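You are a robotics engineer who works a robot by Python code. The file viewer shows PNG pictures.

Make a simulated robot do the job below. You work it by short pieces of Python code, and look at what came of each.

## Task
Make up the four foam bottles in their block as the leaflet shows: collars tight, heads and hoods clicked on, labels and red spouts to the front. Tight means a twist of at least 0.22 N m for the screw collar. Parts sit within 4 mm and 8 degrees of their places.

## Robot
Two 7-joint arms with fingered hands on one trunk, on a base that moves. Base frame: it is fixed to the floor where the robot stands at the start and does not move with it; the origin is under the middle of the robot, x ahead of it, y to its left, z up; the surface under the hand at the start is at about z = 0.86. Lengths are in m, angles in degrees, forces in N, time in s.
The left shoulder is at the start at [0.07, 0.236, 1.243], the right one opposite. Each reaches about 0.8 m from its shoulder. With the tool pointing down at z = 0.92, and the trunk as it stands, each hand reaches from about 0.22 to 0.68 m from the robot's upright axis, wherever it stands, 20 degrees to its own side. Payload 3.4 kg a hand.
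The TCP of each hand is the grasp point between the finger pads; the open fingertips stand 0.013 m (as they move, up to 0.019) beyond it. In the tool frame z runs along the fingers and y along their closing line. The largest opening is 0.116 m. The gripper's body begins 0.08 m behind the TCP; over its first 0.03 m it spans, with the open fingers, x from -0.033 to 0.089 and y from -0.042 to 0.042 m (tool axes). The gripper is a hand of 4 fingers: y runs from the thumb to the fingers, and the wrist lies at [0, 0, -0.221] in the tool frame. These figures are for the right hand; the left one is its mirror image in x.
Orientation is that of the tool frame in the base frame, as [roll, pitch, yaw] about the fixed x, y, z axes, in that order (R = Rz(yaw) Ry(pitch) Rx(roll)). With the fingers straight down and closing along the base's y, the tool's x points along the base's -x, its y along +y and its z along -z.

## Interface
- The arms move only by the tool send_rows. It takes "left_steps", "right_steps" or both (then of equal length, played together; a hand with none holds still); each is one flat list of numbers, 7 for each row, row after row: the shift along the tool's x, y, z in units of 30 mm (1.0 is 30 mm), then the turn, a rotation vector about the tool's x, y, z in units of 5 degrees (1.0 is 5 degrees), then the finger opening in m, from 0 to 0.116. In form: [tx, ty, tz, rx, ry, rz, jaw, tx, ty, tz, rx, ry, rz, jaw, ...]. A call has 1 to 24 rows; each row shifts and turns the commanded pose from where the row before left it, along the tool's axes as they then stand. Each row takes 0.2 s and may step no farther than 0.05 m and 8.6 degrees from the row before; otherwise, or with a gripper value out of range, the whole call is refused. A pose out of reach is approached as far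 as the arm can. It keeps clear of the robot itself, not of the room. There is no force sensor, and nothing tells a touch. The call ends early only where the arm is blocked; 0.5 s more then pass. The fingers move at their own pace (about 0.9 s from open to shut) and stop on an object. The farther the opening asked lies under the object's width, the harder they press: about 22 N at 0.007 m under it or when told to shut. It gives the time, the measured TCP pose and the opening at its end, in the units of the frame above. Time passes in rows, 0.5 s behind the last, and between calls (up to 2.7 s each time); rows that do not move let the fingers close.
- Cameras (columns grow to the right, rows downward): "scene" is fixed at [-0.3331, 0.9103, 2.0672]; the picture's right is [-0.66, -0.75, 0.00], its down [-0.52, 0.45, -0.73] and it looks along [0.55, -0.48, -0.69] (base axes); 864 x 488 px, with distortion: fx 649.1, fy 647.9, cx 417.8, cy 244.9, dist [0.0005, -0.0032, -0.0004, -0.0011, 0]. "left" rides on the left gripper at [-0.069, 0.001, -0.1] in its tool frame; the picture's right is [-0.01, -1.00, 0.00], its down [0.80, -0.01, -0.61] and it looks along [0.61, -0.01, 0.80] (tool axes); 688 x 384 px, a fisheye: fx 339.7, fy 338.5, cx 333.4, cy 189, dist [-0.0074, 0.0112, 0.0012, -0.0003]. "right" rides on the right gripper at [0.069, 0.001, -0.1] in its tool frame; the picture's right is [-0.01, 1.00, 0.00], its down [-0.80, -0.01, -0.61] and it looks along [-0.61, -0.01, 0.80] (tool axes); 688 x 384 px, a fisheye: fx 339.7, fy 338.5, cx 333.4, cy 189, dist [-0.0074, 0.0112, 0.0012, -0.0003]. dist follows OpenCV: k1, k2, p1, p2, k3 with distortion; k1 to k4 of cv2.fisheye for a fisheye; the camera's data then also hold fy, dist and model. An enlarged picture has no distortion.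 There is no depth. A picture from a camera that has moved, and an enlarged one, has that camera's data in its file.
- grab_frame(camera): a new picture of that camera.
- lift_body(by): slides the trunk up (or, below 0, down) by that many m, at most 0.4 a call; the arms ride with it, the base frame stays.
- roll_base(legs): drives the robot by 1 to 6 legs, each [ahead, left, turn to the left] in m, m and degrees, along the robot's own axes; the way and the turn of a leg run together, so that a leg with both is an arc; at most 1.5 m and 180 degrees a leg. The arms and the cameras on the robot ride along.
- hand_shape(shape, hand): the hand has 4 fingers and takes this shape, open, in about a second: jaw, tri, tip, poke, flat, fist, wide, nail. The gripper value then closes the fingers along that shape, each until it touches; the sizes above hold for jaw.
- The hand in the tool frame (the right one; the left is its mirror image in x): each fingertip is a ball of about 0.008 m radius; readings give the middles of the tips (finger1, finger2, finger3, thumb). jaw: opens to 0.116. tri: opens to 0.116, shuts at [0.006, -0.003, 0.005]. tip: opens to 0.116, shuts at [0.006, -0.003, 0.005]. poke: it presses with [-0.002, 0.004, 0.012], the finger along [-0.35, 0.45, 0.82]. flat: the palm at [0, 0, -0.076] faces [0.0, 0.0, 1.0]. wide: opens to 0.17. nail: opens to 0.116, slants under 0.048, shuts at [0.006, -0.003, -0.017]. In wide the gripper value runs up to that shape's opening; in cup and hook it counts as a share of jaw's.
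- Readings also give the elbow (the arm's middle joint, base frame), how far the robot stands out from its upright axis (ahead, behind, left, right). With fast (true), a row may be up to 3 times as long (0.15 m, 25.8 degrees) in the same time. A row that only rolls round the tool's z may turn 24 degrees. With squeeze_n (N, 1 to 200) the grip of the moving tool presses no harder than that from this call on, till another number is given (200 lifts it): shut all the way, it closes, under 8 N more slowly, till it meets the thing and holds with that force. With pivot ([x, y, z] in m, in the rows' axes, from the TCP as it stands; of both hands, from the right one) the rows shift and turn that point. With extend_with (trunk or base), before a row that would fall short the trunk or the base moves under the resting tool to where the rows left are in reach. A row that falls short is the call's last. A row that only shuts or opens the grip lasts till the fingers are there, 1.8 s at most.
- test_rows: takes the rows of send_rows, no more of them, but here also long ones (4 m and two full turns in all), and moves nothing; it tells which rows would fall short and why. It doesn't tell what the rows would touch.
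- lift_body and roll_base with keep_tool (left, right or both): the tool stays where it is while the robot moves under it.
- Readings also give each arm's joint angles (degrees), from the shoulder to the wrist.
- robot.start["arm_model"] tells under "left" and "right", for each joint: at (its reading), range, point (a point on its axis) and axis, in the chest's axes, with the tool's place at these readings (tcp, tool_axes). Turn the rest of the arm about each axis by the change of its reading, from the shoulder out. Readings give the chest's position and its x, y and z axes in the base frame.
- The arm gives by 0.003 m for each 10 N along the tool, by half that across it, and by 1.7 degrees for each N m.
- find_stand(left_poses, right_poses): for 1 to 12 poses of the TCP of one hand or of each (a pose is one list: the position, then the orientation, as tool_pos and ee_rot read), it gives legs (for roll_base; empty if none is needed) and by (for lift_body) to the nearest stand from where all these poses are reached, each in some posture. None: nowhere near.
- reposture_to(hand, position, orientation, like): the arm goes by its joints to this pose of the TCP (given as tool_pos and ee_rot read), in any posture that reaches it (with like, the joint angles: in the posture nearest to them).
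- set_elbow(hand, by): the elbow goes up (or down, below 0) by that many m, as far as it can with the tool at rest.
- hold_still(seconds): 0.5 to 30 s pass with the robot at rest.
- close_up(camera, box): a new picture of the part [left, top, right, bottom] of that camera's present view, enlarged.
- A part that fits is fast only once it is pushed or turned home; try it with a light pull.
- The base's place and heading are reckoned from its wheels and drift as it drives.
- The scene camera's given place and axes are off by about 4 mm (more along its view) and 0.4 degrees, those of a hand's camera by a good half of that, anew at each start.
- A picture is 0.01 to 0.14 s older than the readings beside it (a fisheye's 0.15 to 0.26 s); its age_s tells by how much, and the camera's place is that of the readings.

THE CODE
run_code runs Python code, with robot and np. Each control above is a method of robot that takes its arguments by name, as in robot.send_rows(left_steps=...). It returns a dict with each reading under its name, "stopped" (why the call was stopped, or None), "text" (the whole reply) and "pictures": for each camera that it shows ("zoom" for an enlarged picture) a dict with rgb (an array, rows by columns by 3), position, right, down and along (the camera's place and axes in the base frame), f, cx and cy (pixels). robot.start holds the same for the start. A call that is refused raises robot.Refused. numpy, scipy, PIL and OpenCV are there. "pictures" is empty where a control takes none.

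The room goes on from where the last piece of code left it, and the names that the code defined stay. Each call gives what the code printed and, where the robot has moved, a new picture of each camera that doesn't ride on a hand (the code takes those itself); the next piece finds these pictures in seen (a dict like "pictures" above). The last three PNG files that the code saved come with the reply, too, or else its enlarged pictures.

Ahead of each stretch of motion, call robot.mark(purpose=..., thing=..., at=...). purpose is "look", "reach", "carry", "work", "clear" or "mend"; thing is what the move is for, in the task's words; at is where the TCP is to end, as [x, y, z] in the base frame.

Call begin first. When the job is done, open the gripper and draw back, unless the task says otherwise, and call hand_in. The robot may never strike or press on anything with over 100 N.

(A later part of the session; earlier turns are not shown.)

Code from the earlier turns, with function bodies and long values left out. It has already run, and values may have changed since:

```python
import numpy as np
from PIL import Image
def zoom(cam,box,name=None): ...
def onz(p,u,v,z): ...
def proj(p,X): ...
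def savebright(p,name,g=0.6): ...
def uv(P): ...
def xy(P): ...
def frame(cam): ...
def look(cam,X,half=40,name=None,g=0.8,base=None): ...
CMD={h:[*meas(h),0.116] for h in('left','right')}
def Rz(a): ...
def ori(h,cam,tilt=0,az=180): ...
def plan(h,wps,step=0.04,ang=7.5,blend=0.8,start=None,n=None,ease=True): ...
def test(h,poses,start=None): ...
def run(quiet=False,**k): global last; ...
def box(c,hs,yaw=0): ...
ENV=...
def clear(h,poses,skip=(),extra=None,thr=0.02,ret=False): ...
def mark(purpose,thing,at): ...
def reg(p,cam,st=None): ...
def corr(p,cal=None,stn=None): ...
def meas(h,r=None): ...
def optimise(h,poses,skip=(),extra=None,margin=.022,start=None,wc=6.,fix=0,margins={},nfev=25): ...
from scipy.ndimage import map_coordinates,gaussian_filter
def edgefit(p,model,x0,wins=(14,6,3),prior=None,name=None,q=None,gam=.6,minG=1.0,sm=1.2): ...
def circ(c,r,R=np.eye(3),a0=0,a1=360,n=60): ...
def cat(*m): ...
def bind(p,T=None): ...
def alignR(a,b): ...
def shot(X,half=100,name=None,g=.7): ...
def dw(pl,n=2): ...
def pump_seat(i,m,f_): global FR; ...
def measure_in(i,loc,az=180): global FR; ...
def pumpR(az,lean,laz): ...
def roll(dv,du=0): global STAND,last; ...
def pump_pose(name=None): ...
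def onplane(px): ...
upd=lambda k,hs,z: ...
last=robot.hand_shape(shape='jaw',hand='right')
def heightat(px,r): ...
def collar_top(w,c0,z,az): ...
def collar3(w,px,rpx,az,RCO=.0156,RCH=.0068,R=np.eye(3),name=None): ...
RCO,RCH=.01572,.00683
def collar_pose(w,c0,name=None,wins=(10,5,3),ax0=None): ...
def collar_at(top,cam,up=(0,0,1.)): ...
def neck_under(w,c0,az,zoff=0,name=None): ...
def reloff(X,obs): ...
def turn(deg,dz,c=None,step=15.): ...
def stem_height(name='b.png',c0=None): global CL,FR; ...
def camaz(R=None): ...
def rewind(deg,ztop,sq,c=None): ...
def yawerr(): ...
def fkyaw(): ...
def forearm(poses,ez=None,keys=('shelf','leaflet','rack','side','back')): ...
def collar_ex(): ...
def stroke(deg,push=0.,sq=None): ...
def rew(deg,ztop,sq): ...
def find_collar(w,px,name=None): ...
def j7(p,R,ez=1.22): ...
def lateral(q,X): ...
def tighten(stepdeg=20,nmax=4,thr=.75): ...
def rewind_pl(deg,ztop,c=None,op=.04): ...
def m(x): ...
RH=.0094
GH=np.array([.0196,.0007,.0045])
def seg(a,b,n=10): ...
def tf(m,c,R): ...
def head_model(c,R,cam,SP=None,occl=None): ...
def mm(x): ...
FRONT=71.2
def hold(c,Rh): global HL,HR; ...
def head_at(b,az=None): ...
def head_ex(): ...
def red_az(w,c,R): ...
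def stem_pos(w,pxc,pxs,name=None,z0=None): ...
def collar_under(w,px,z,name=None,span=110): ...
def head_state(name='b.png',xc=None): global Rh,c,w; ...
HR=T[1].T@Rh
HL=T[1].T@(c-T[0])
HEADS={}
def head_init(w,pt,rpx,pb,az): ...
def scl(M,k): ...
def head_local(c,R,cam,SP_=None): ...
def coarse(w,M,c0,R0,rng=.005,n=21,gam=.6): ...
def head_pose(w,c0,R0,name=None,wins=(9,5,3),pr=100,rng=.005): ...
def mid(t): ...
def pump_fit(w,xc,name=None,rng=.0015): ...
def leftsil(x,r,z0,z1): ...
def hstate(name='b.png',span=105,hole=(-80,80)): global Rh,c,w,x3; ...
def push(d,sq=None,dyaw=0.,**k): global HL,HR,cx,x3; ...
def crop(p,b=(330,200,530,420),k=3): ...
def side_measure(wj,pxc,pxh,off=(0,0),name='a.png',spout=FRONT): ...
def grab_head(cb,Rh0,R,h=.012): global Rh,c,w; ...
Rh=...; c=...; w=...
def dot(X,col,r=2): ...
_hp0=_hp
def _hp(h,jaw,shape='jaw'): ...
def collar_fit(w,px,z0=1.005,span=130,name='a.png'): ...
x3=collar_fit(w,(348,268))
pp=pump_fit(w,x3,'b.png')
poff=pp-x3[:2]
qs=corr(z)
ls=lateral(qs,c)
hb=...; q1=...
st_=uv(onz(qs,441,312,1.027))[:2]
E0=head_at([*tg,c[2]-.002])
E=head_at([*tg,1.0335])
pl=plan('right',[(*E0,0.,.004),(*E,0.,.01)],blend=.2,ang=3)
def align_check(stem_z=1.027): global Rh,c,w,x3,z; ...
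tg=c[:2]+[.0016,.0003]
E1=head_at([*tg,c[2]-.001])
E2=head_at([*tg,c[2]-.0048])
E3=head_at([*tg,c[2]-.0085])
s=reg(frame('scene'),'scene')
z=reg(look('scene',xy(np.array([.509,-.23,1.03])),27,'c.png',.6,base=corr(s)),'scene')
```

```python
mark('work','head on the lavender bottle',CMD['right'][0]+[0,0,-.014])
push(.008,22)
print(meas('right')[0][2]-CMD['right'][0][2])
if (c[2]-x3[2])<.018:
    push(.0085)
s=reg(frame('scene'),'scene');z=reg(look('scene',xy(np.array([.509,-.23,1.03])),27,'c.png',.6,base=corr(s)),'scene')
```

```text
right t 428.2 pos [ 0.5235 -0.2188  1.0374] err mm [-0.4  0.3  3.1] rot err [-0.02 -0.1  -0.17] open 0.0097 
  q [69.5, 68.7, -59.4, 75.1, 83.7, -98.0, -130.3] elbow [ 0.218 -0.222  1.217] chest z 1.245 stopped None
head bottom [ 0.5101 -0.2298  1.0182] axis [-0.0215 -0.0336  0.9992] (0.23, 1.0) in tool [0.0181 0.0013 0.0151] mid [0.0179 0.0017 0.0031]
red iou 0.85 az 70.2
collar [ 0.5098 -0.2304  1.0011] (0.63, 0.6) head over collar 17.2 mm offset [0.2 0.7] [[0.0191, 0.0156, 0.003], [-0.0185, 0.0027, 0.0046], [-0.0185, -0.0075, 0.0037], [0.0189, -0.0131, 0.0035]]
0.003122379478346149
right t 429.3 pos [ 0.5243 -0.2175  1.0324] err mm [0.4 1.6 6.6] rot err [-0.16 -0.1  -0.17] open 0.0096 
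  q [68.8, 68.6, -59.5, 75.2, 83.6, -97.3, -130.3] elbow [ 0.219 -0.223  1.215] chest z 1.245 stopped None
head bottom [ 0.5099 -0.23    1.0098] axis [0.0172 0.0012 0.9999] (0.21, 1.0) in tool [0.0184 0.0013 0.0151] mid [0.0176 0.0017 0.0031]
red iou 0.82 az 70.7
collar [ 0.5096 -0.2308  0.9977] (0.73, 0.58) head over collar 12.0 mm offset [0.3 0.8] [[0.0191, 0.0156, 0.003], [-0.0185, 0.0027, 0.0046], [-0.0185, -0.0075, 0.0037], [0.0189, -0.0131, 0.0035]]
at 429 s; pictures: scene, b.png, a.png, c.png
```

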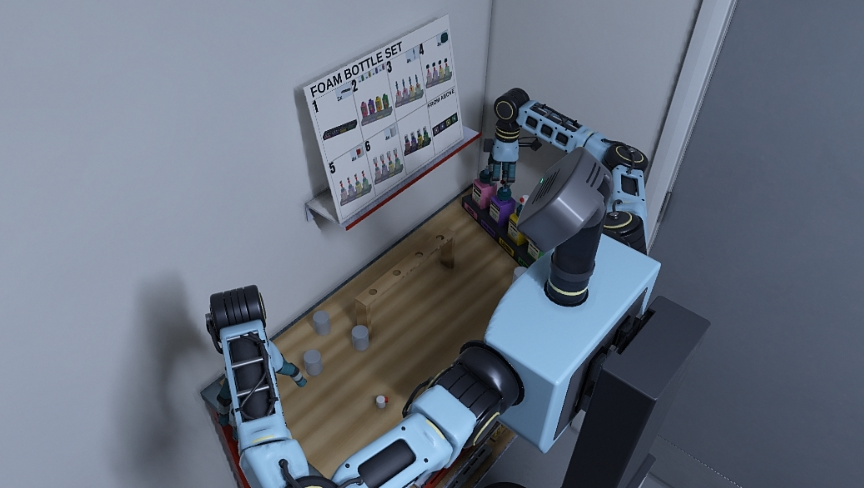

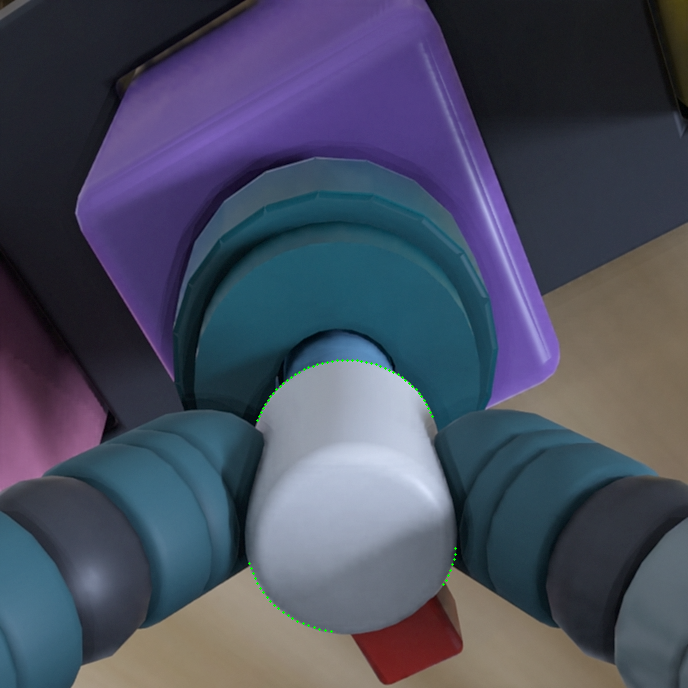

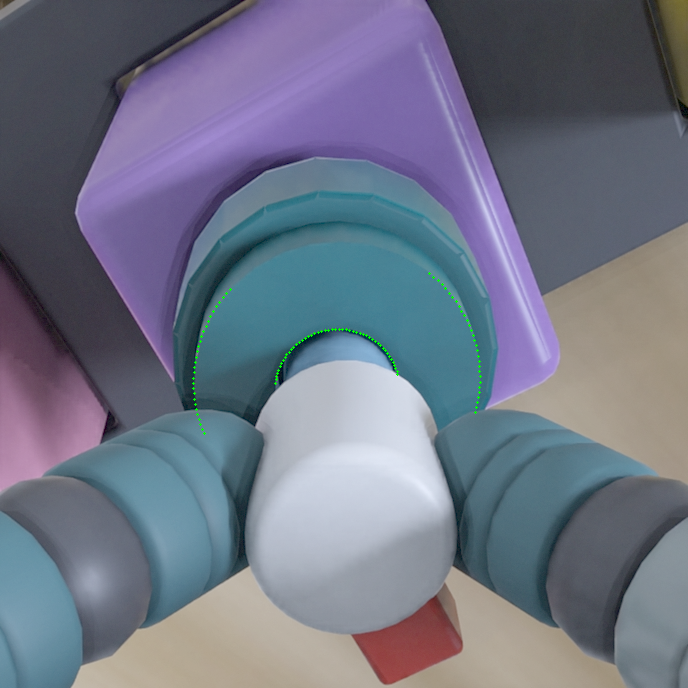

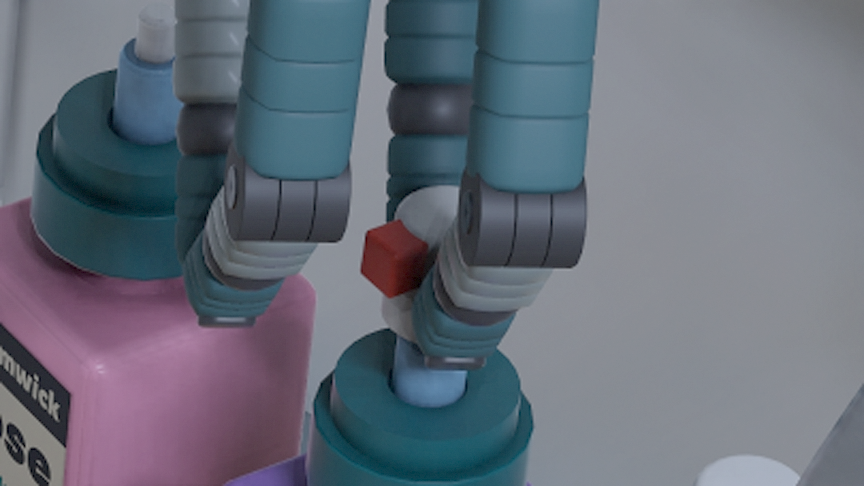

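```python
z_prev=z
push(-.0105)
s=reg(frame('scene'),'scene');z=reg(look('scene',xy(np.array([.509,-.23,1.03])),27,None,.6,base=corr(s)),'scene')
Image.fromarray(np.hstack([crop(z_prev,(320,200,520,420)),crop(z,(320,200,520,420))])).save('c.png')
FR=frame('right');wj=bind(shot([.430,-.202,1.02],60,'a.png',.6));savebright(FR,'b.png',.6)
```

```text
right t 430.6 pos [ 0.5228 -0.2204  1.0352] err mm [-1.  -1.3 -1.1] rot err [ 0.12 -0.11 -0.16] open 0.0096 
  q [69.0, 69.0, -59.1, 75.4, 83.9, -97.8, -130.4] elbow [ 0.217 -0.225  1.217] chest z 1.2456 stopped None
head bottom [ 0.5097 -0.2301  1.0197] axis [ 0.0173 -0.0055  0.9998] (0.22, 1.0) in tool [0.0186 0.0013 0.0157] mid [0.0179 0.0016 0.0037]
red iou 0.82 az 70.7
collar [ 0.5095 -0.2307  1.0076] (0.74, 0.59) head over collar 12.0 mm offset [0.2 0.6] [[0.0191, 0.0156, 0.003], [-0.0185, 0.0027, 0.0046], [-0.0185, -0.0075, 0.0037], [0.0189, -0.0131, 0.0035]]
at 431 s; pictures: scene, c.png, a.png, b.png
```

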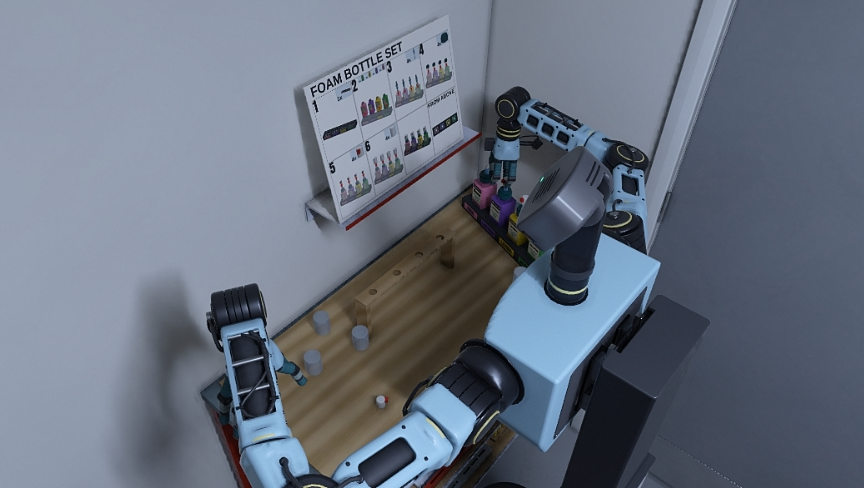

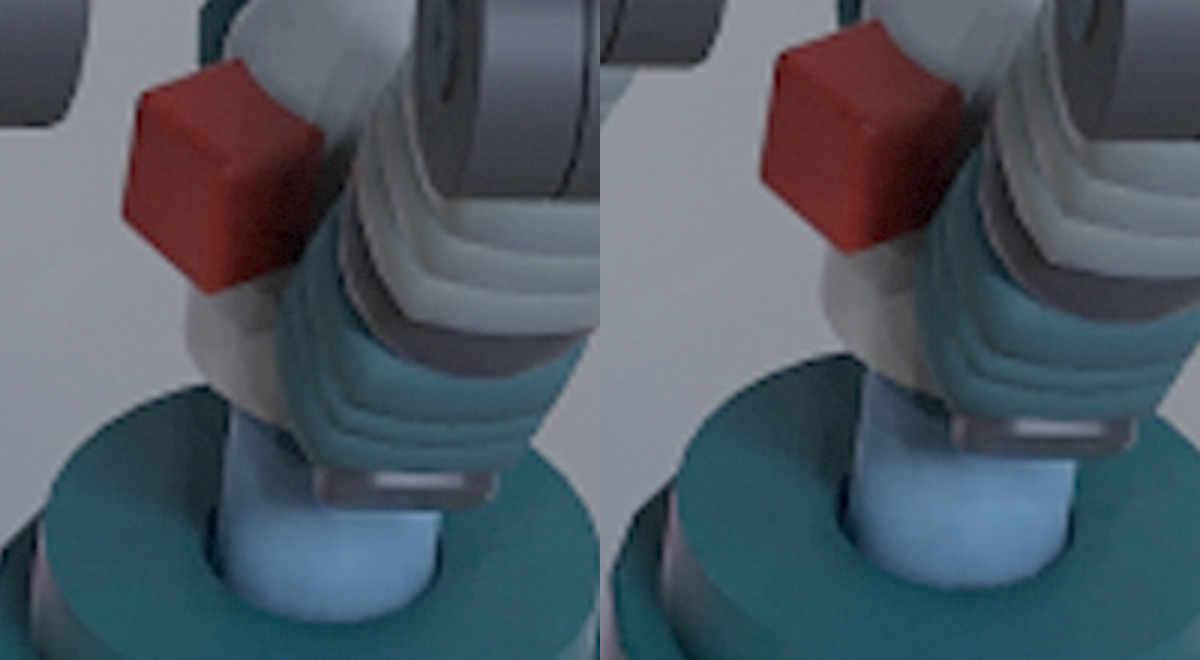

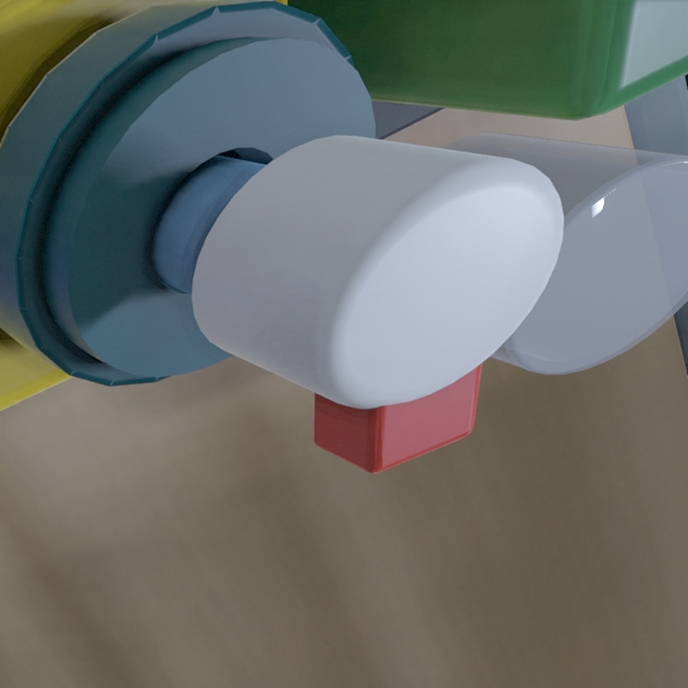

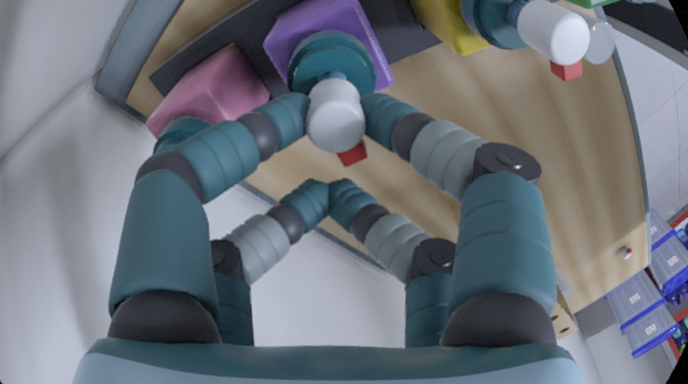

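```python
side_measure(wj,(220,210),None,off=np.array([.0008,.0003]))
```

```text
collar [ 0.4309 -0.2015  1.0064] (0.31, 0.76)
head free [ 0.4317 -0.2019  1.0212] (0.43, 0.88) [ 0.7959 -0.3785 14.7464]
coaxial: head over collar [ 0.5   0.12 13.96]
red iou 0.92 az 71.2
at 431 s; pictures: a.png, b.png
```

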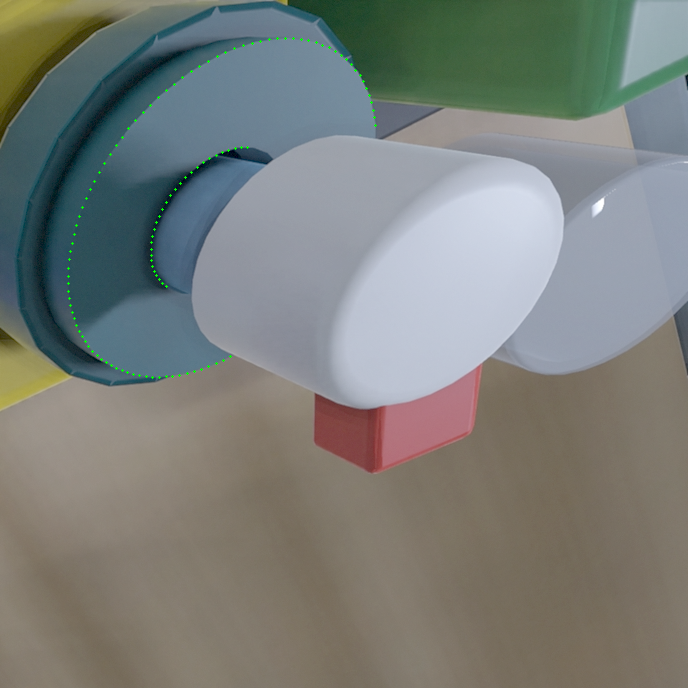

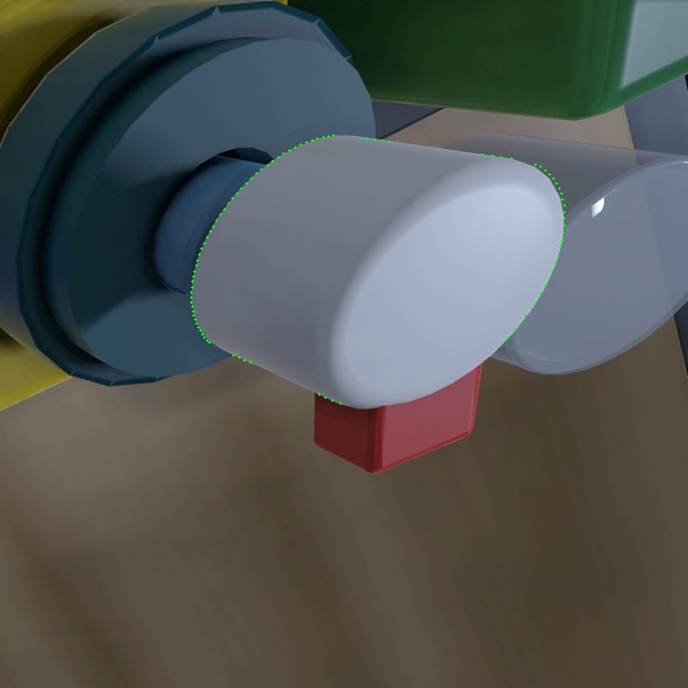

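```python
ENV['top1']=box([.509,-.230,1.028],[.009,.009,.011])
T=CMD['right'];p0=T[0]+[.0008,.0005,-.0035];S0=[p0,T[1],.036]
Rj=ori('right',228);hj=np.array([.3505,-.1755,1.019]);Gj=hj+[0,0,.0115]-Rj@GH
wps=[(p0+[-.008,-.005,.012],None,.036,.012),(p0+[-.028,-.008,.034],None,.036,.025),(Gj+[.03,-.008,.036],Rj,.034),(Gj+[0,0,.024],Rj,.034,.025),(Gj,Rj,.034,.015)]
pl=plan('right',wps,start=S0,blend=.6)
clear('right',pl,thr=.02);t=test('right',pl);print(t)
cl=clear('right',pl,skip=('table',),ret=True)
if 'every row' in t and min(v[0] for v in cl.values())>.002:
    mark('clear','head on the lavender bottle',pl[2][0])
    run(right=[(p0,T[1],0.),(p0,T[1],0.),tuple(S0)]+pl[:3],quiet=True)
    mark('reach','head on the jasmine bottle',Gj)
    run(right=dw(pl[3:]))
    T=CMD['right'];hold(hj,Rz(FRONT));x3=np.array([.350,-.175,1.005])
    w=bind(zoom('right',[249,0,419,170]));c,Rh=head_pose(w,hj,Rz(FRONT),'b.png',rng=.005,pr=3000);hold(c,Rh);x3=c-[.0006,-.0003,.0125]
    hstate()
```

```text
clear: {'shelf': (0.0085, 0, [-0.046, 0.0, -0.113]), 'in3': (0.0053, 9, [0.019, 0.025, 0.005]), 'in1': (0.0075, 0, [0.019, 0.026, 0.005]), 'coll1': (0.0178, 0, [0.019, -0.026, 0.005]), 'coll3': (0.017, 9, [0.019, 0.025, 0.005]), 'top3': (0.0019, 9, [0.019, 0.025, 0.005]), 'top2': (0.0149, 3, [0.019, 0.026, 0.005]), 'top1': (0.0028, 0, [0.019, 0.026, 0.005])}
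every row is in reach
right fingertips at the last pose, as now bent (base frame): [[0.361, -0.118, 1.032], [0.392, -0.093, 1.031], [0.4, -0.098, 1.031], [0.384, -0.133, 1.032]]
at 431 s; pictures: scene
```

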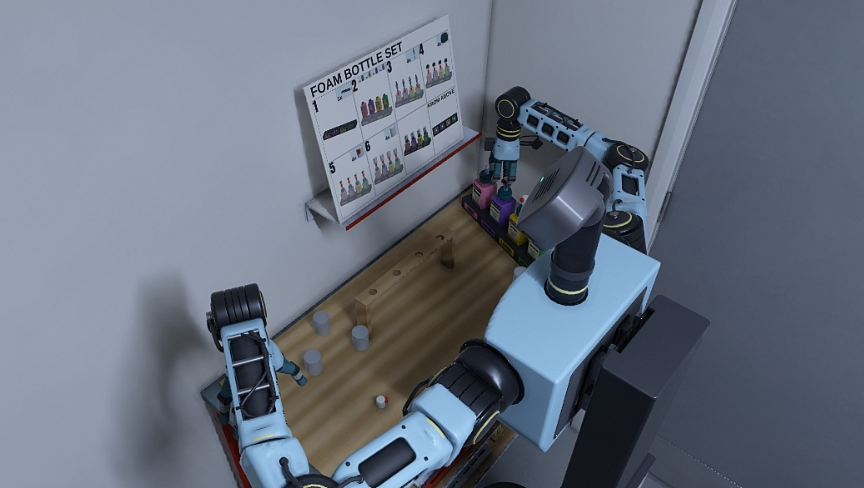

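```python
pl=[(p,R,.036) for p,R,j in pl]
mark('clear','head on the lavender bottle',pl[2][0])
run(right=[(p0,T[1],0.),(p0,T[1],0.),tuple(S0)]+pl[:3],quiet=True)
mark('reach','head on the jasmine bottle',Gj)
run(right=dw(pl[3:]))
T=CMD['right'];hold(hj,Rz(FRONT));x3=np.array([.350,-.175,1.005])
w=bind(zoom('right',[249,0,419,170]));c,Rh=head_pose(w,hj,Rz(FRONT),'b.png',rng=.005,pr=3000);hold(c,Rh);x3=c-[.0006,-.0003,.0125]
hstate()
s=reg(frame('scene'),'scene');z=reg(look('scene',xy(np.array([.53,-.24,1.0])),50,'c.png',.6,base=corr(s)),'scene')
```

```text
right t 435.2 pos [ 0.3637 -0.1615  1.0347] err mm [-0.5 -0.1 -0.3] rot err [-0.08  0.21 -0.21] open 0.0373 
  q [64.2, 102.9, -64.3, 124.1, 94.9, -87.3, -115.9] elbow [ 0.071 -0.25   1.271] chest z 1.2413 stopped None
head bottom [ 0.3503 -0.1754  1.0195] axis [-0.035  -0.0077  0.9994] (0.26, 0.86) in tool [0.0197 0.0009 0.0155] mid [0.0201 0.0012 0.0035]
head bottom [ 0.3502 -0.1754  1.0196] axis [-0.0363 -0.0094  0.9993] (0.22, 0.85) in tool [0.0197 0.0009 0.0154] mid [0.0201 0.0012 0.0034]
red iou 0.88 az 69.7
collar [ 0.3496 -0.1753  1.005 ] (0.3, 0.75) head over collar 14.6 mm offset [ 0.6 -0.2] [[0.0189, 0.0263, 0.0042], [-0.0187, 0.0258, 0.0039], [-0.0185, -0.0256, 0.0052], [0.0191, -0.0261, 0.0045]]
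at 435 s; pictures: scene, b.png, a.png, c.png
```

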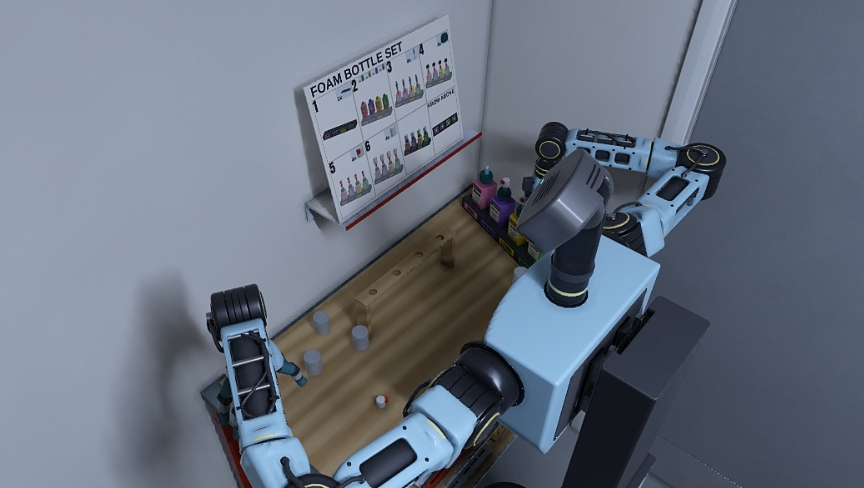

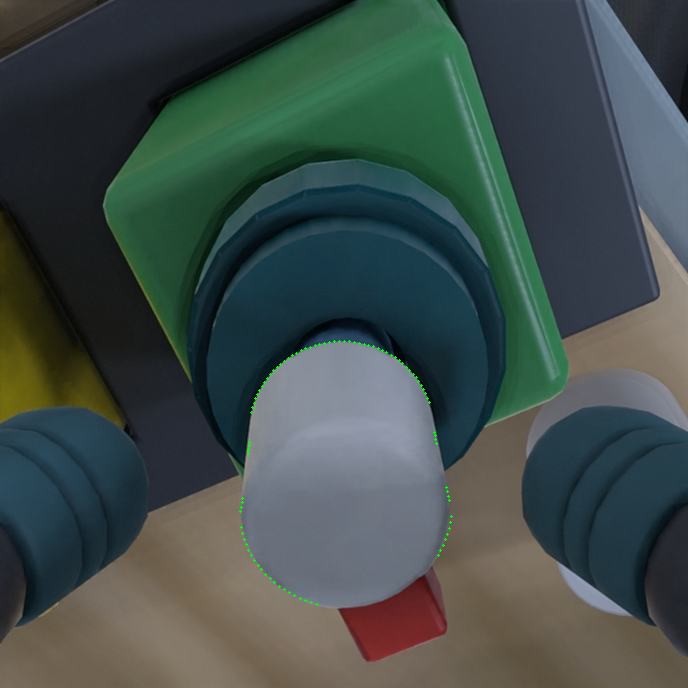

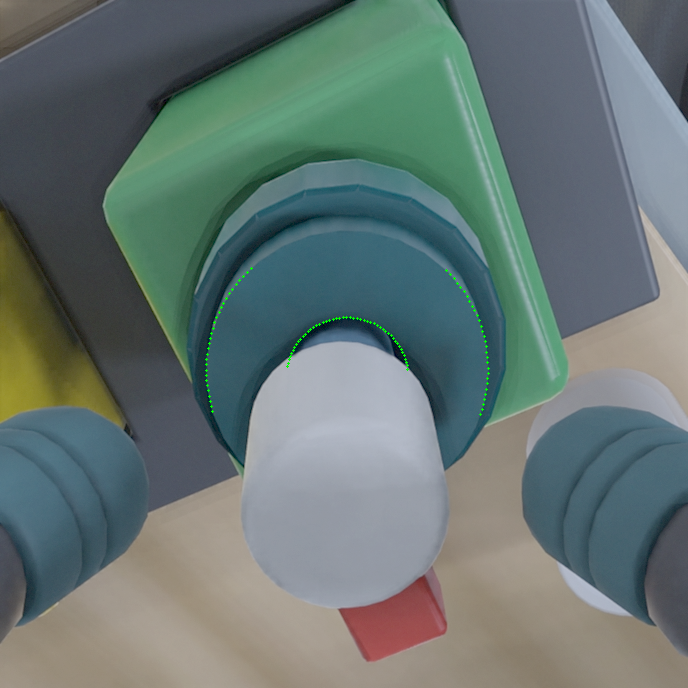

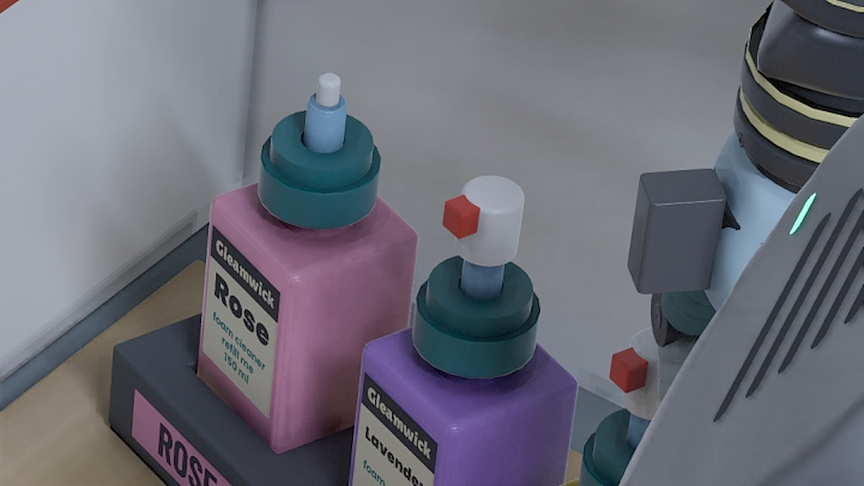

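```python
def gap_px(w):
    im=np.asarray(w['rgb'],float).mean(2)**.5;q=corr(w);u0=int(proj(q,xy(c))[0][0])
    y0=int(proj(q,xy(x3+RCH*(uv(q['position'])-x3)*[1,1,0]/np.linalg.norm((uv(q['position'])-x3)[:2])))[0][1])
    col=gaussian_filter(im[:,u0-6:u0+7].mean(1),1.);g=np.gradient(col);a=y0-8+np.argmin(g[y0-8:y0+9]);b=a+8+np.argmax(g[a+8:a+45])
    sub=lambda i:i+.5*(g[i-1]-g[i+1])/(g[i-1]-2*g[i]+g[i+1]);return round(sub(b)-sub(a),2)
print('gap',gap_px(w));w_before=w
T=CMD['right'];mark('work','head on the jasmine bottle',T[0]+[0,0,-.009])
run(right=[(T[0],T[1],0.)]*2,squeeze_n=22,quiet=True)
push(.009);print('gap',gap_px(w))
```

```text
gap 23.54
right t 438.4 pos [ 0.3633 -0.1607  1.0315] err mm [-0.9  0.7  5.5] rot err [-0.29  0.13 -0.31] open 0.0104 
  q [63.7, 102.7, -64.6, 124.0, 94.3, -86.7, -115.8] elbow [ 0.071 -0.248  1.265] chest z 1.2426 stopped None
head bottom [ 0.3506 -0.1752  1.0122] axis [-0.0123  0.0447  0.9989] (0.28, 1.0) in tool [0.0193 0.0008 0.0138] mid [0.019  0.0013 0.0018]
red iou 0.85 az 71.7
collar [ 0.3496 -0.1752  0.9996] (0.33, 0.74) head over collar 12.6 mm offset [ 1. -0.] [[0.0193, 0.0154, 0.0028], [-0.0187, 0.0067, 0.0043], [-0.0189, -0.003, 0.004], [0.0183, -0.0138, 0.0037]]
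gap 24.32
at 438 s; pictures: scene, b.png, a.png
```

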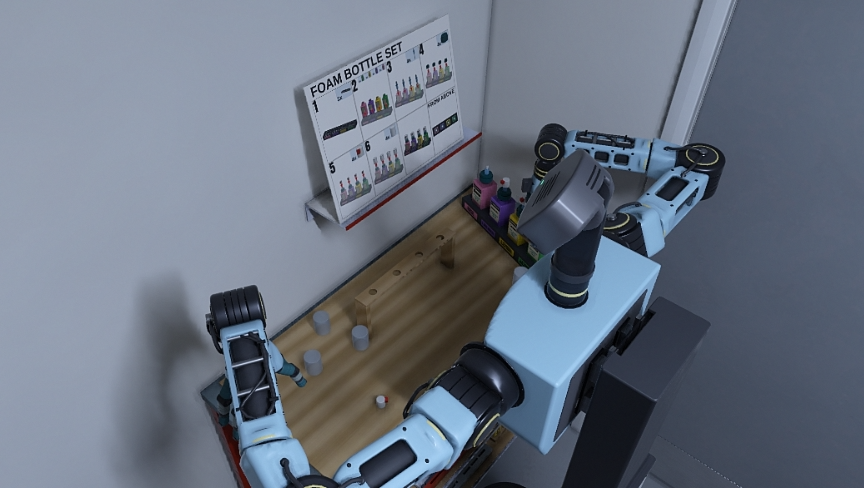

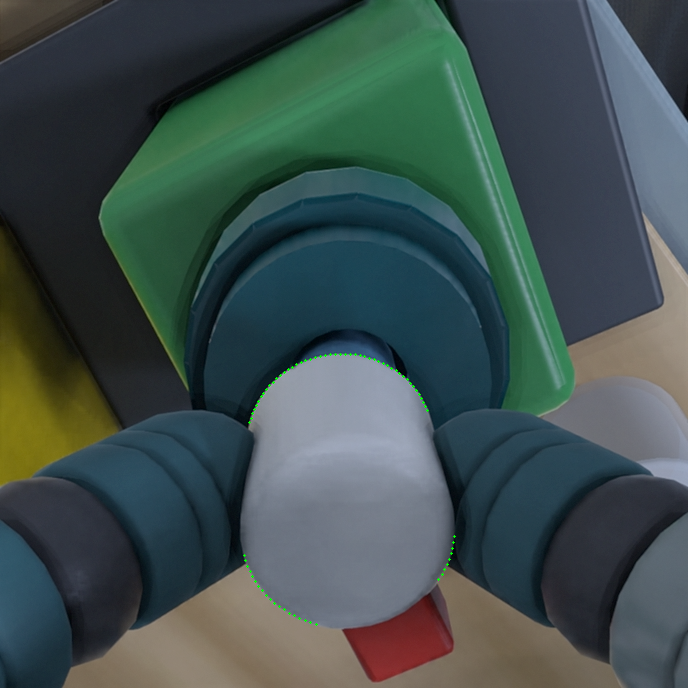

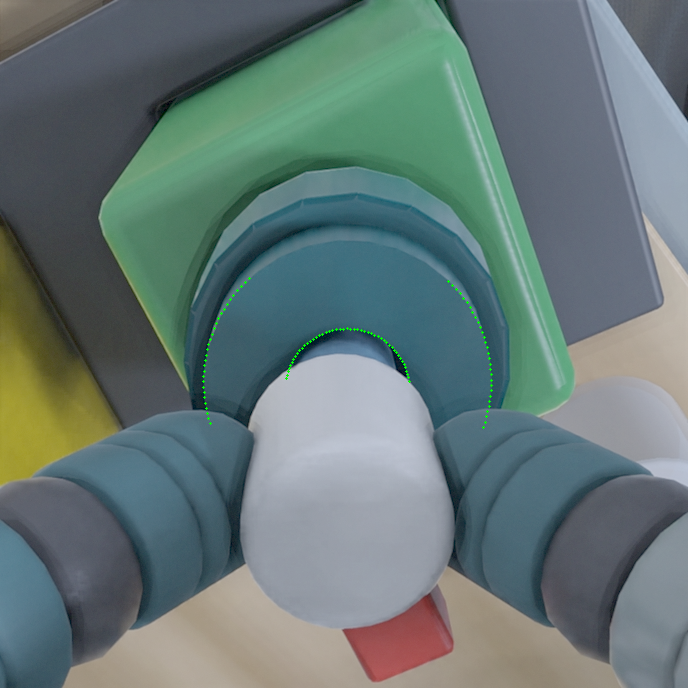

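```python
push(.0035);print('gap',gap_px(w))
```

```text
right t 439.3 pos [ 0.3629 -0.1617  1.0287] err mm [-1.2 -0.3  6.2] rot err [-0.28 -0.01 -0.31] open 0.0109 
  q [63.4, 102.5, -64.9, 124.0, 93.8, -86.2, -115.6] elbow [ 0.073 -0.253  1.269] chest z 1.2426 stopped None
head bottom [ 0.3504 -0.1752  1.0104] axis [0.0048 0.054  0.9985] (0.21, 0.99) in tool [0.0195 0.001  0.0121] mid [0.019  0.0014 0.0001]
red iou 0.85 az 70.8
collar [ 0.3493 -0.1751  0.9979] (0.25, 0.74) head over collar 12.5 mm offset [ 1.  -0.1] [[0.0196, 0.0137, 0.0029], [-0.0187, 0.0067, 0.0043], [-0.0189, -0.003, 0.004], [0.0186, -0.0132, 0.0029]]
gap 25.09
at 439 s; pictures: scene, b.png, a.png
```

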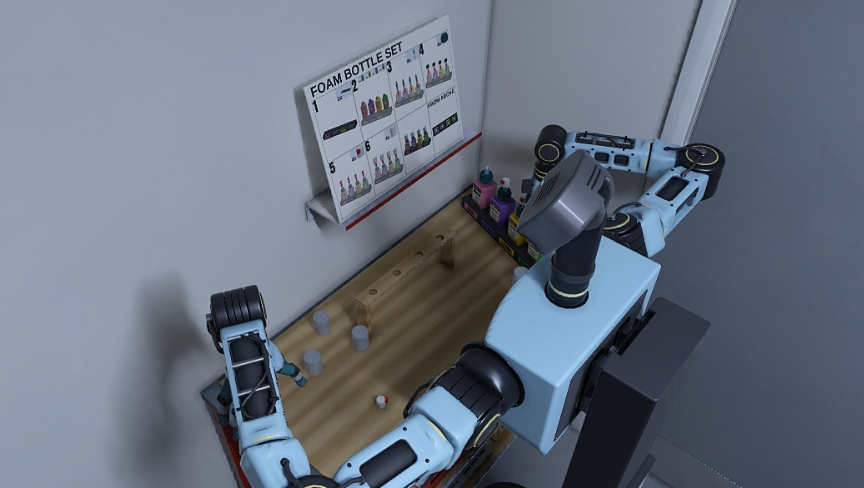

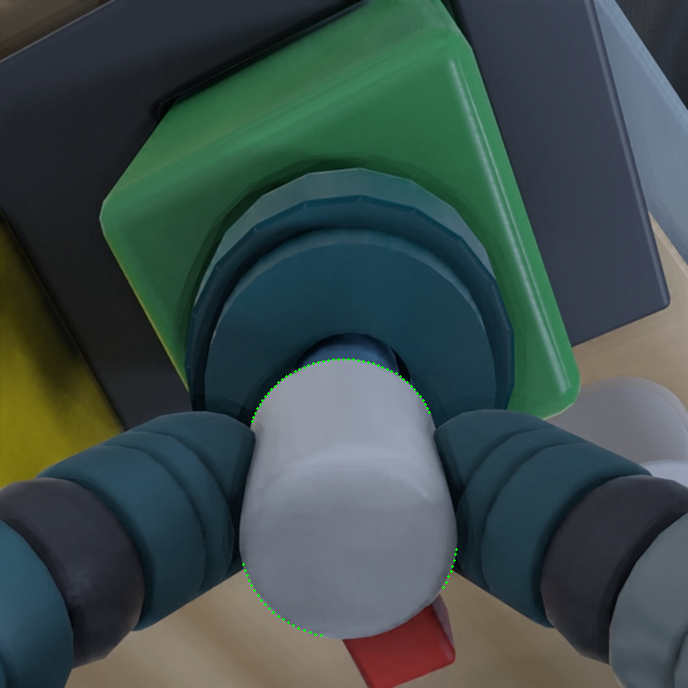

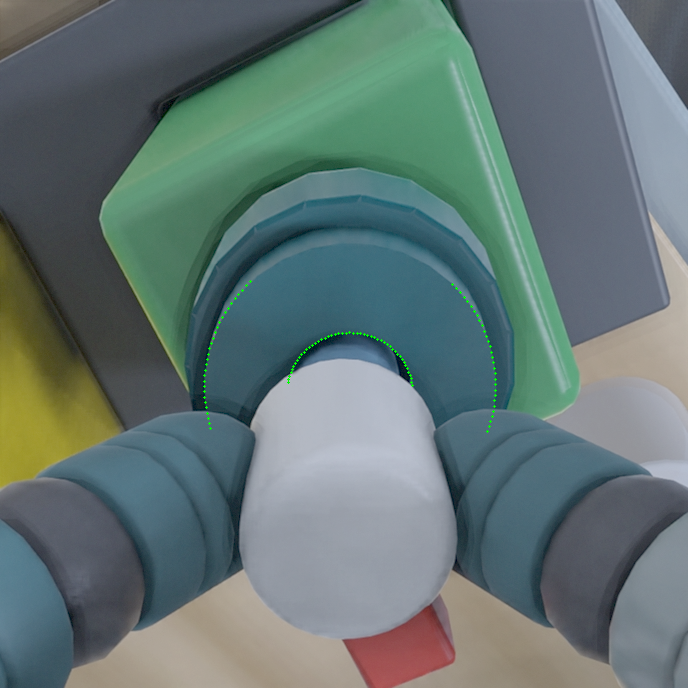

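```python
T=CMD['right'];p0=T[0]+[0,0,.006];S0=[p0,T[1],.036]
cb,a=HEADS['A'];Ra=ori('right',196);Ga=cb+[0,0,.012]-Ra@GH
wps=[(p0+[0,0,.032],None,.036,.025),([.375,-.09,1.065],ori('right',224),.034),([.39,.28,.985],ori('right',200),.034),(Ga+[0,-.012,.055],Ra,.034,.04),(Ga+[0,0,.03],Ra,.034,.025)]
pl=plan('right',wps,start=S0,step=.048)
clear('right',pl,thr=.025);t=test('right',pl+plan('right',[(Ga,Ra,None)],start=pl[-1]));print(t)
cl=clear('right',pl,skip=('top3','in3','coll3','greenN','headA','table'),ret=True)
if 'every row' in t and min(v[0] for v in cl.values())>.012:
    mark('clear','head on the jasmine bottle',pl[1][0])
    run(right=[(T[0]+[0,0,.003],T[1],0.),(p0,T[1],0.),(p0,T[1],0.),tuple(S0)]+pl[:3],quiet=True)
    mark('reach','head for the rose bottle',Ga)
    run(right=dw(pl[3:]))
    FR=frame('right');savebright(FR,'a.png',.6)
    w=bind(zoom('right',[274,20,394,140]))
    c,Rh=head_pose(w,cb,Rz(a),'b.png',wins=(14,7,3),pr=10000,rng=.007);Rh=red_az(w,c,Rh)
```

```text
clear: {'headA': (0.0175, 15, [0.019, 0.025, 0.005]), 'in3': (0.008, 0, [0.019, 0.026, 0.005]), 'coll3': (0.0228, 0, [0.019, 0.026, 0.005]), 'top3': (0.0029, 0, [0.019, 0.026, 0.005]), 'top2': (0.0234, 0, [-0.019, -0.032, -0.008])}
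every row is in reach
right fingertips at the last pose, as now bent (base frame): [[0.306, 0.458, 0.882], [0.344, 0.466, 0.881], [0.347, 0.458, 0.881], [0.317, 0.433, 0.882]]
right t 446.1 pos [0.3909 0.4031 0.9153] err mm [ 4.  -0.7  0.8] rot err [-0.22  0.04 -0.01] open 0.0343 
  q [66.3, -10.6, -86.5, 77.3, 65.4, -92.4, -19.8] elbow [0.343 0.1   1.139] chest z 1.2407 stopped None
head bottom [0.3667 0.4015 0.8686] axis [-0.0022 -0.0012  1.    ] (0.29, 0.84) in tool [0.0201 0.0033 0.0459] mid [0.0201 0.0033 0.0339]
red iou 0.85 az -131.0
at 446 s; pictures: scene, a.png, b.png
```

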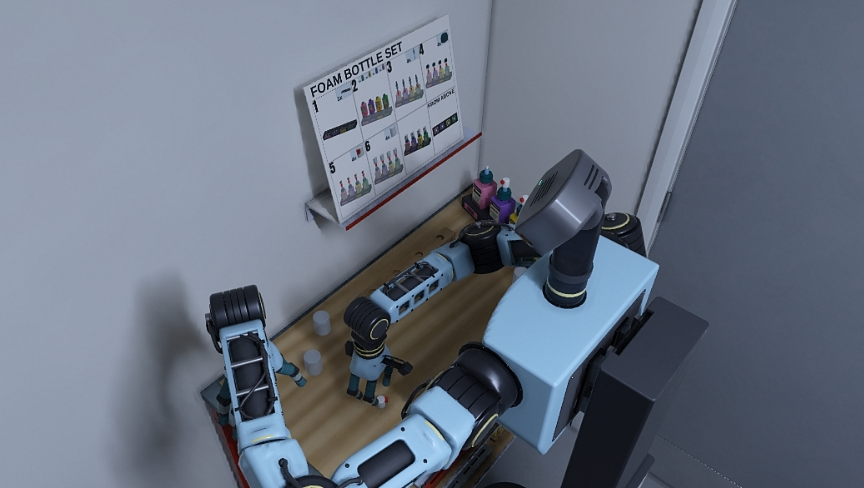

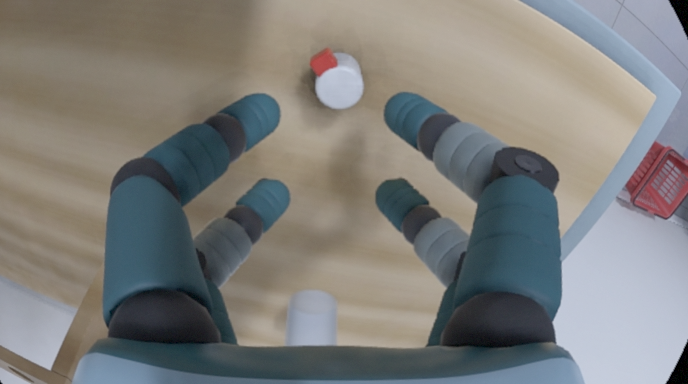

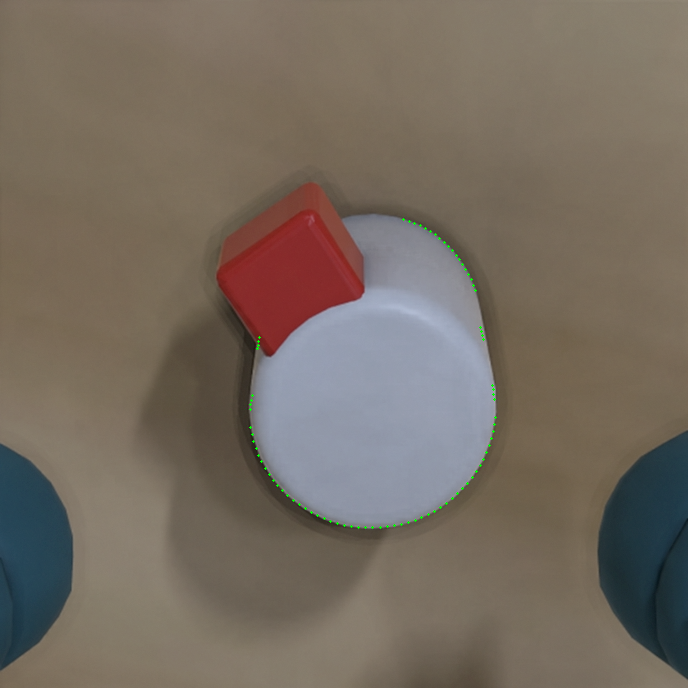

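```python
Ra=ori('right',197)
grab_head(c,Rz(camaz(Rh)),Ra,h=.0115)
```

```text
right t 447.3 pos [0.3885 0.4052 0.8849] err mm [ 2.9 -1.4  0.3] rot err [-0.29 -0.09 -0.21] open 0.0343 
  q [63.7, -11.5, -89.0, 74.4, 63.3, -89.1, -21.5] elbow [0.334 0.103 1.125] chest z 1.2407 stopped None
head bottom [0.3677 0.4021 0.8675] axis [-0.0004 -0.0042  1.    ] (0.42, 0.84) in tool [0.0184 0.0009 0.0171] mid [0.0184 0.0009 0.0051]
off mm [-1.2  0.2  1.1]
right t 449.2 pos [0.3891 0.4067 0.8861] err mm [ 2.4 -0.4  1.5] rot err [-0.26 -0.18 -0.21] open 0.0112 
  q [63.7, -11.7, -89.0, 73.9, 63.3, -89.0, -21.6] elbow [0.334 0.104 1.128] chest z 1.2407 stopped None
[[0.0192, 0.0136, 0.0055], [-0.0184, 0.0046, 0.0029], [-0.0192, -0.0058, 0.0023], [0.0191, -0.0164, 0.0047]]
head bottom [0.3685 0.4007 0.8668] axis [0.0474 0.0048 0.9989] (0.23, 1.0) in tool [ 0.0192 -0.0008  0.0178] mid [ 0.0187 -0.0009  0.0058]
red iou 0.91 az -133.0
at 449 s; pictures: scene, a.png, b.png
```

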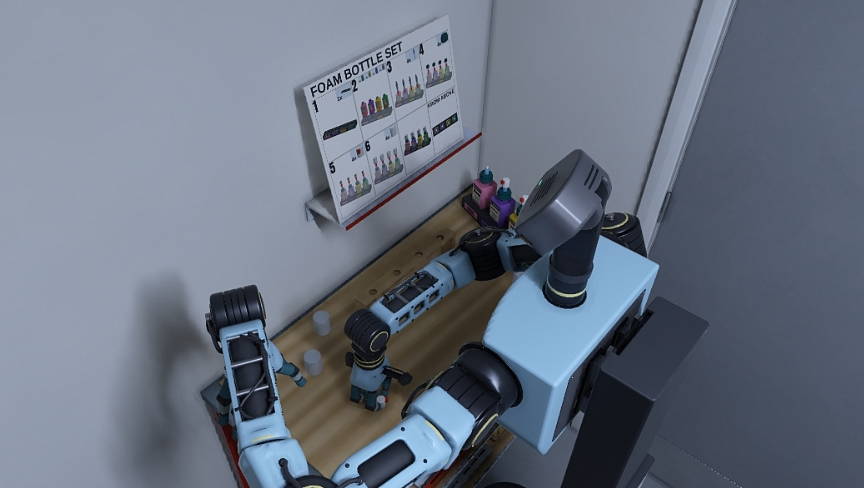

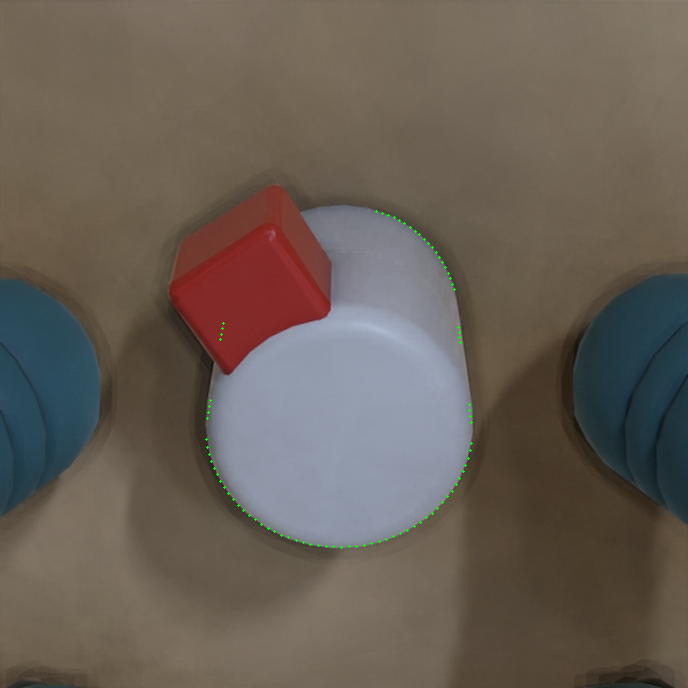

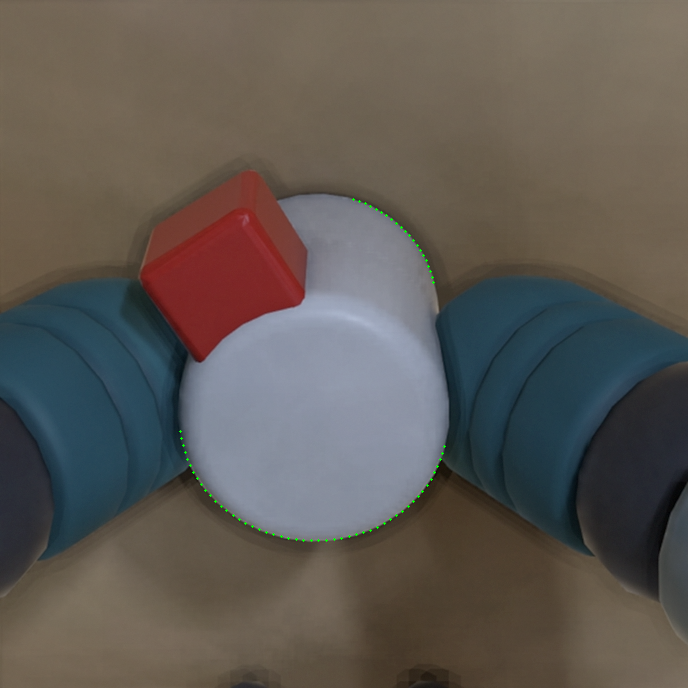

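```python
hold(c,alignR([0,0,1],Rh[:,2]*.4+[0,0,.6])@Rz(camaz(Rh)));ENV.pop('headA',None);T=CMD['right']
RO0=np.array([.5895,-.257]);E=head_at([*RO0,1.038]);print(camaz(E[1]),E[0]);clear('right',[(*E,0.),(*head_at([*RO0,1.01]),0.)],thr=.03)
wps=[(T[0]+[0,-.008,.04],None,0.,.025),([.39,.26,1.0],ori('right',175),0.),([.40,-.06,1.072],ori('right',90),0.),([.425,-.23,1.078],ori('right',45),0.),([.49,-.283,1.07],ori('right',38),0.,.04),([.55,-.28,1.06],E[1],0.,.035),(E[0],E[1],0.,.025)]
pl=plan('right',wps,step=.048,ang=12)
pl=optimise('right',pl,extra=head_ex(),fix=2,margin=.022,margins={'in0':.008,'coll0':.01,'top1':.015,'top2':.015,'table':.005,'side':.025})
clear('right',pl,extra=head_ex(),thr=.025);forearm(pl[-10:],ez=1.23);t=test('right',pl);print(t)
for p,R,j in pl[-9:]: print(p.round(3),round(camaz(R)),R[:,2].round(2))
cl=clear('right',pl,extra=head_ex(),skip=('table','in0'),ret=True)
if 'every row' in t and min(v[0] for v in cl.values())>.0095:
    mark('carry','head for the rose bottle',E[0])
    run(right=dw(pl),fast=True);print(last['right_fingertips'])
    w=bind(zoom('right',[249,0,419,170]));T=CMD['right']
    c,Rh=head_pose(w,T[0]+T[1]@HL,T[1]@HR,'b.png',rng=.002,pr=300);Rh=red_az(w,c,Rh)
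    s=reg(frame('scene'),'scene');z=reg(look('scene',xy(np.array([.589,-.257,1.035])),27,'c.png',.6,base=corr(s)),'scene')
    zb=reg(look('scene',xy(np.array([.6,-.22,1.15])),50,'a.png',.6,base=corr(s)),'scene')
```

```text
41.175400763158535 [ 0.5759 -0.2701  1.0562]
clear: {'shelf': (0.0117, 0, [0.075, 0.0, -0.103]), 'pinkN': (0.0178, 1, [0.019, 0.008, 0.005]), 'in0': (-0.0097, 1, [0.019, -0.008, 0.005]), 'coll0': (0.0088, 1, [0.019, 0.008, 0.005]), 'top1': (0.0228, 1, [-0.019, -0.036, -0.032])}
max step 0.047 12.0 rows 22
clear: {'shelf': (0.0117, 21, [0.075, 0.0, -0.103]), 'side': (0.0245, 18, [-0.019, 0.045, -0.045]), 'table': (0.0084, 0, [0.019, -0.001, 0.009]), 'in0': (0.0075, 21, [0.019, -0.001, 0.009]), 'top2': (0.017, 15, [0.019, -0.001, 0.009]), 'top1': (0.0206, 17, [0.019, -0.001, 0.009])}
forearm {'shelf': (0.06, 9), 'leaflet': (0.056, 9), 'rack': (0.278, 9), 'side': (0.026, 6), 'back': (0.078, 9)} 
 qmin [  13.   49.  -65.   39.   67. -103.   34.] qmax [  83.   86.   -0.  124.   94. -102.   53.] end [  83.   49.  -60.   39.   67. -102.   34.]
every row is in reach
right fingertips at the last pose, as now bent (base frame): [[0.631, -0.183, 1.052], [0.6, -0.206, 1.054], [0.592, -0.2, 1.054], [0.609, -0.164, 1.053]]
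[ 0.409 -0.119  1.074] 74 [-0.    0.01 -1.  ]
[ 0.415 -0.164  1.075] 62 [-0.    0.01 -1.  ]
[ 0.423 -0.209  1.076] 50 [-0.    0.01 -1.  ]
[ 0.442 -0.243  1.075] 43 [-0.    0.02 -1.  ]
[ 0.472 -0.269  1.071] 39 [-0.    0.02 -1.  ]
[ 0.504 -0.283  1.066] 38 [-0.01  0.02 -1.  ]
[ 0.537 -0.283  1.061] 39 [-0.02  0.02 -1.  ]
[ 0.564 -0.277  1.057] 40 [-0.02  0.01 -1.  ]
[ 0.576 -0.27   1.056] 41 [-0.02 -0.01 -1.  ]
right t 455.3 pos [ 0.5755 -0.2714  1.0566] err mm [-0.4 -1.3  0.4] rot err [-0.11 -0.19 -0.38] open 0.0113 
  q [82.8, 51.5, -63.5, 41.9, 70.6, -100.7, 36.3] elbow [ 0.292 -0.177  1.234] chest z 1.2446 stopped None
[[0.0192, 0.0136, 0.0055], [-0.0184, 0.0046, 0.0029], [-0.0192, -0.0058, 0.0023], [0.0193, -0.0148, 0.0049]]
head bottom [ 0.59   -0.257   1.0386] axis [-0.0019 -0.0324  0.9995] (0.19, 1.0) in tool [ 0.0196 -0.0005  0.0172] mid [ 0.0191 -0.0003  0.0052]
red iou 0.83 az 71.7
at 455 s; pictures: scene, b.png, c.png, a.png
```

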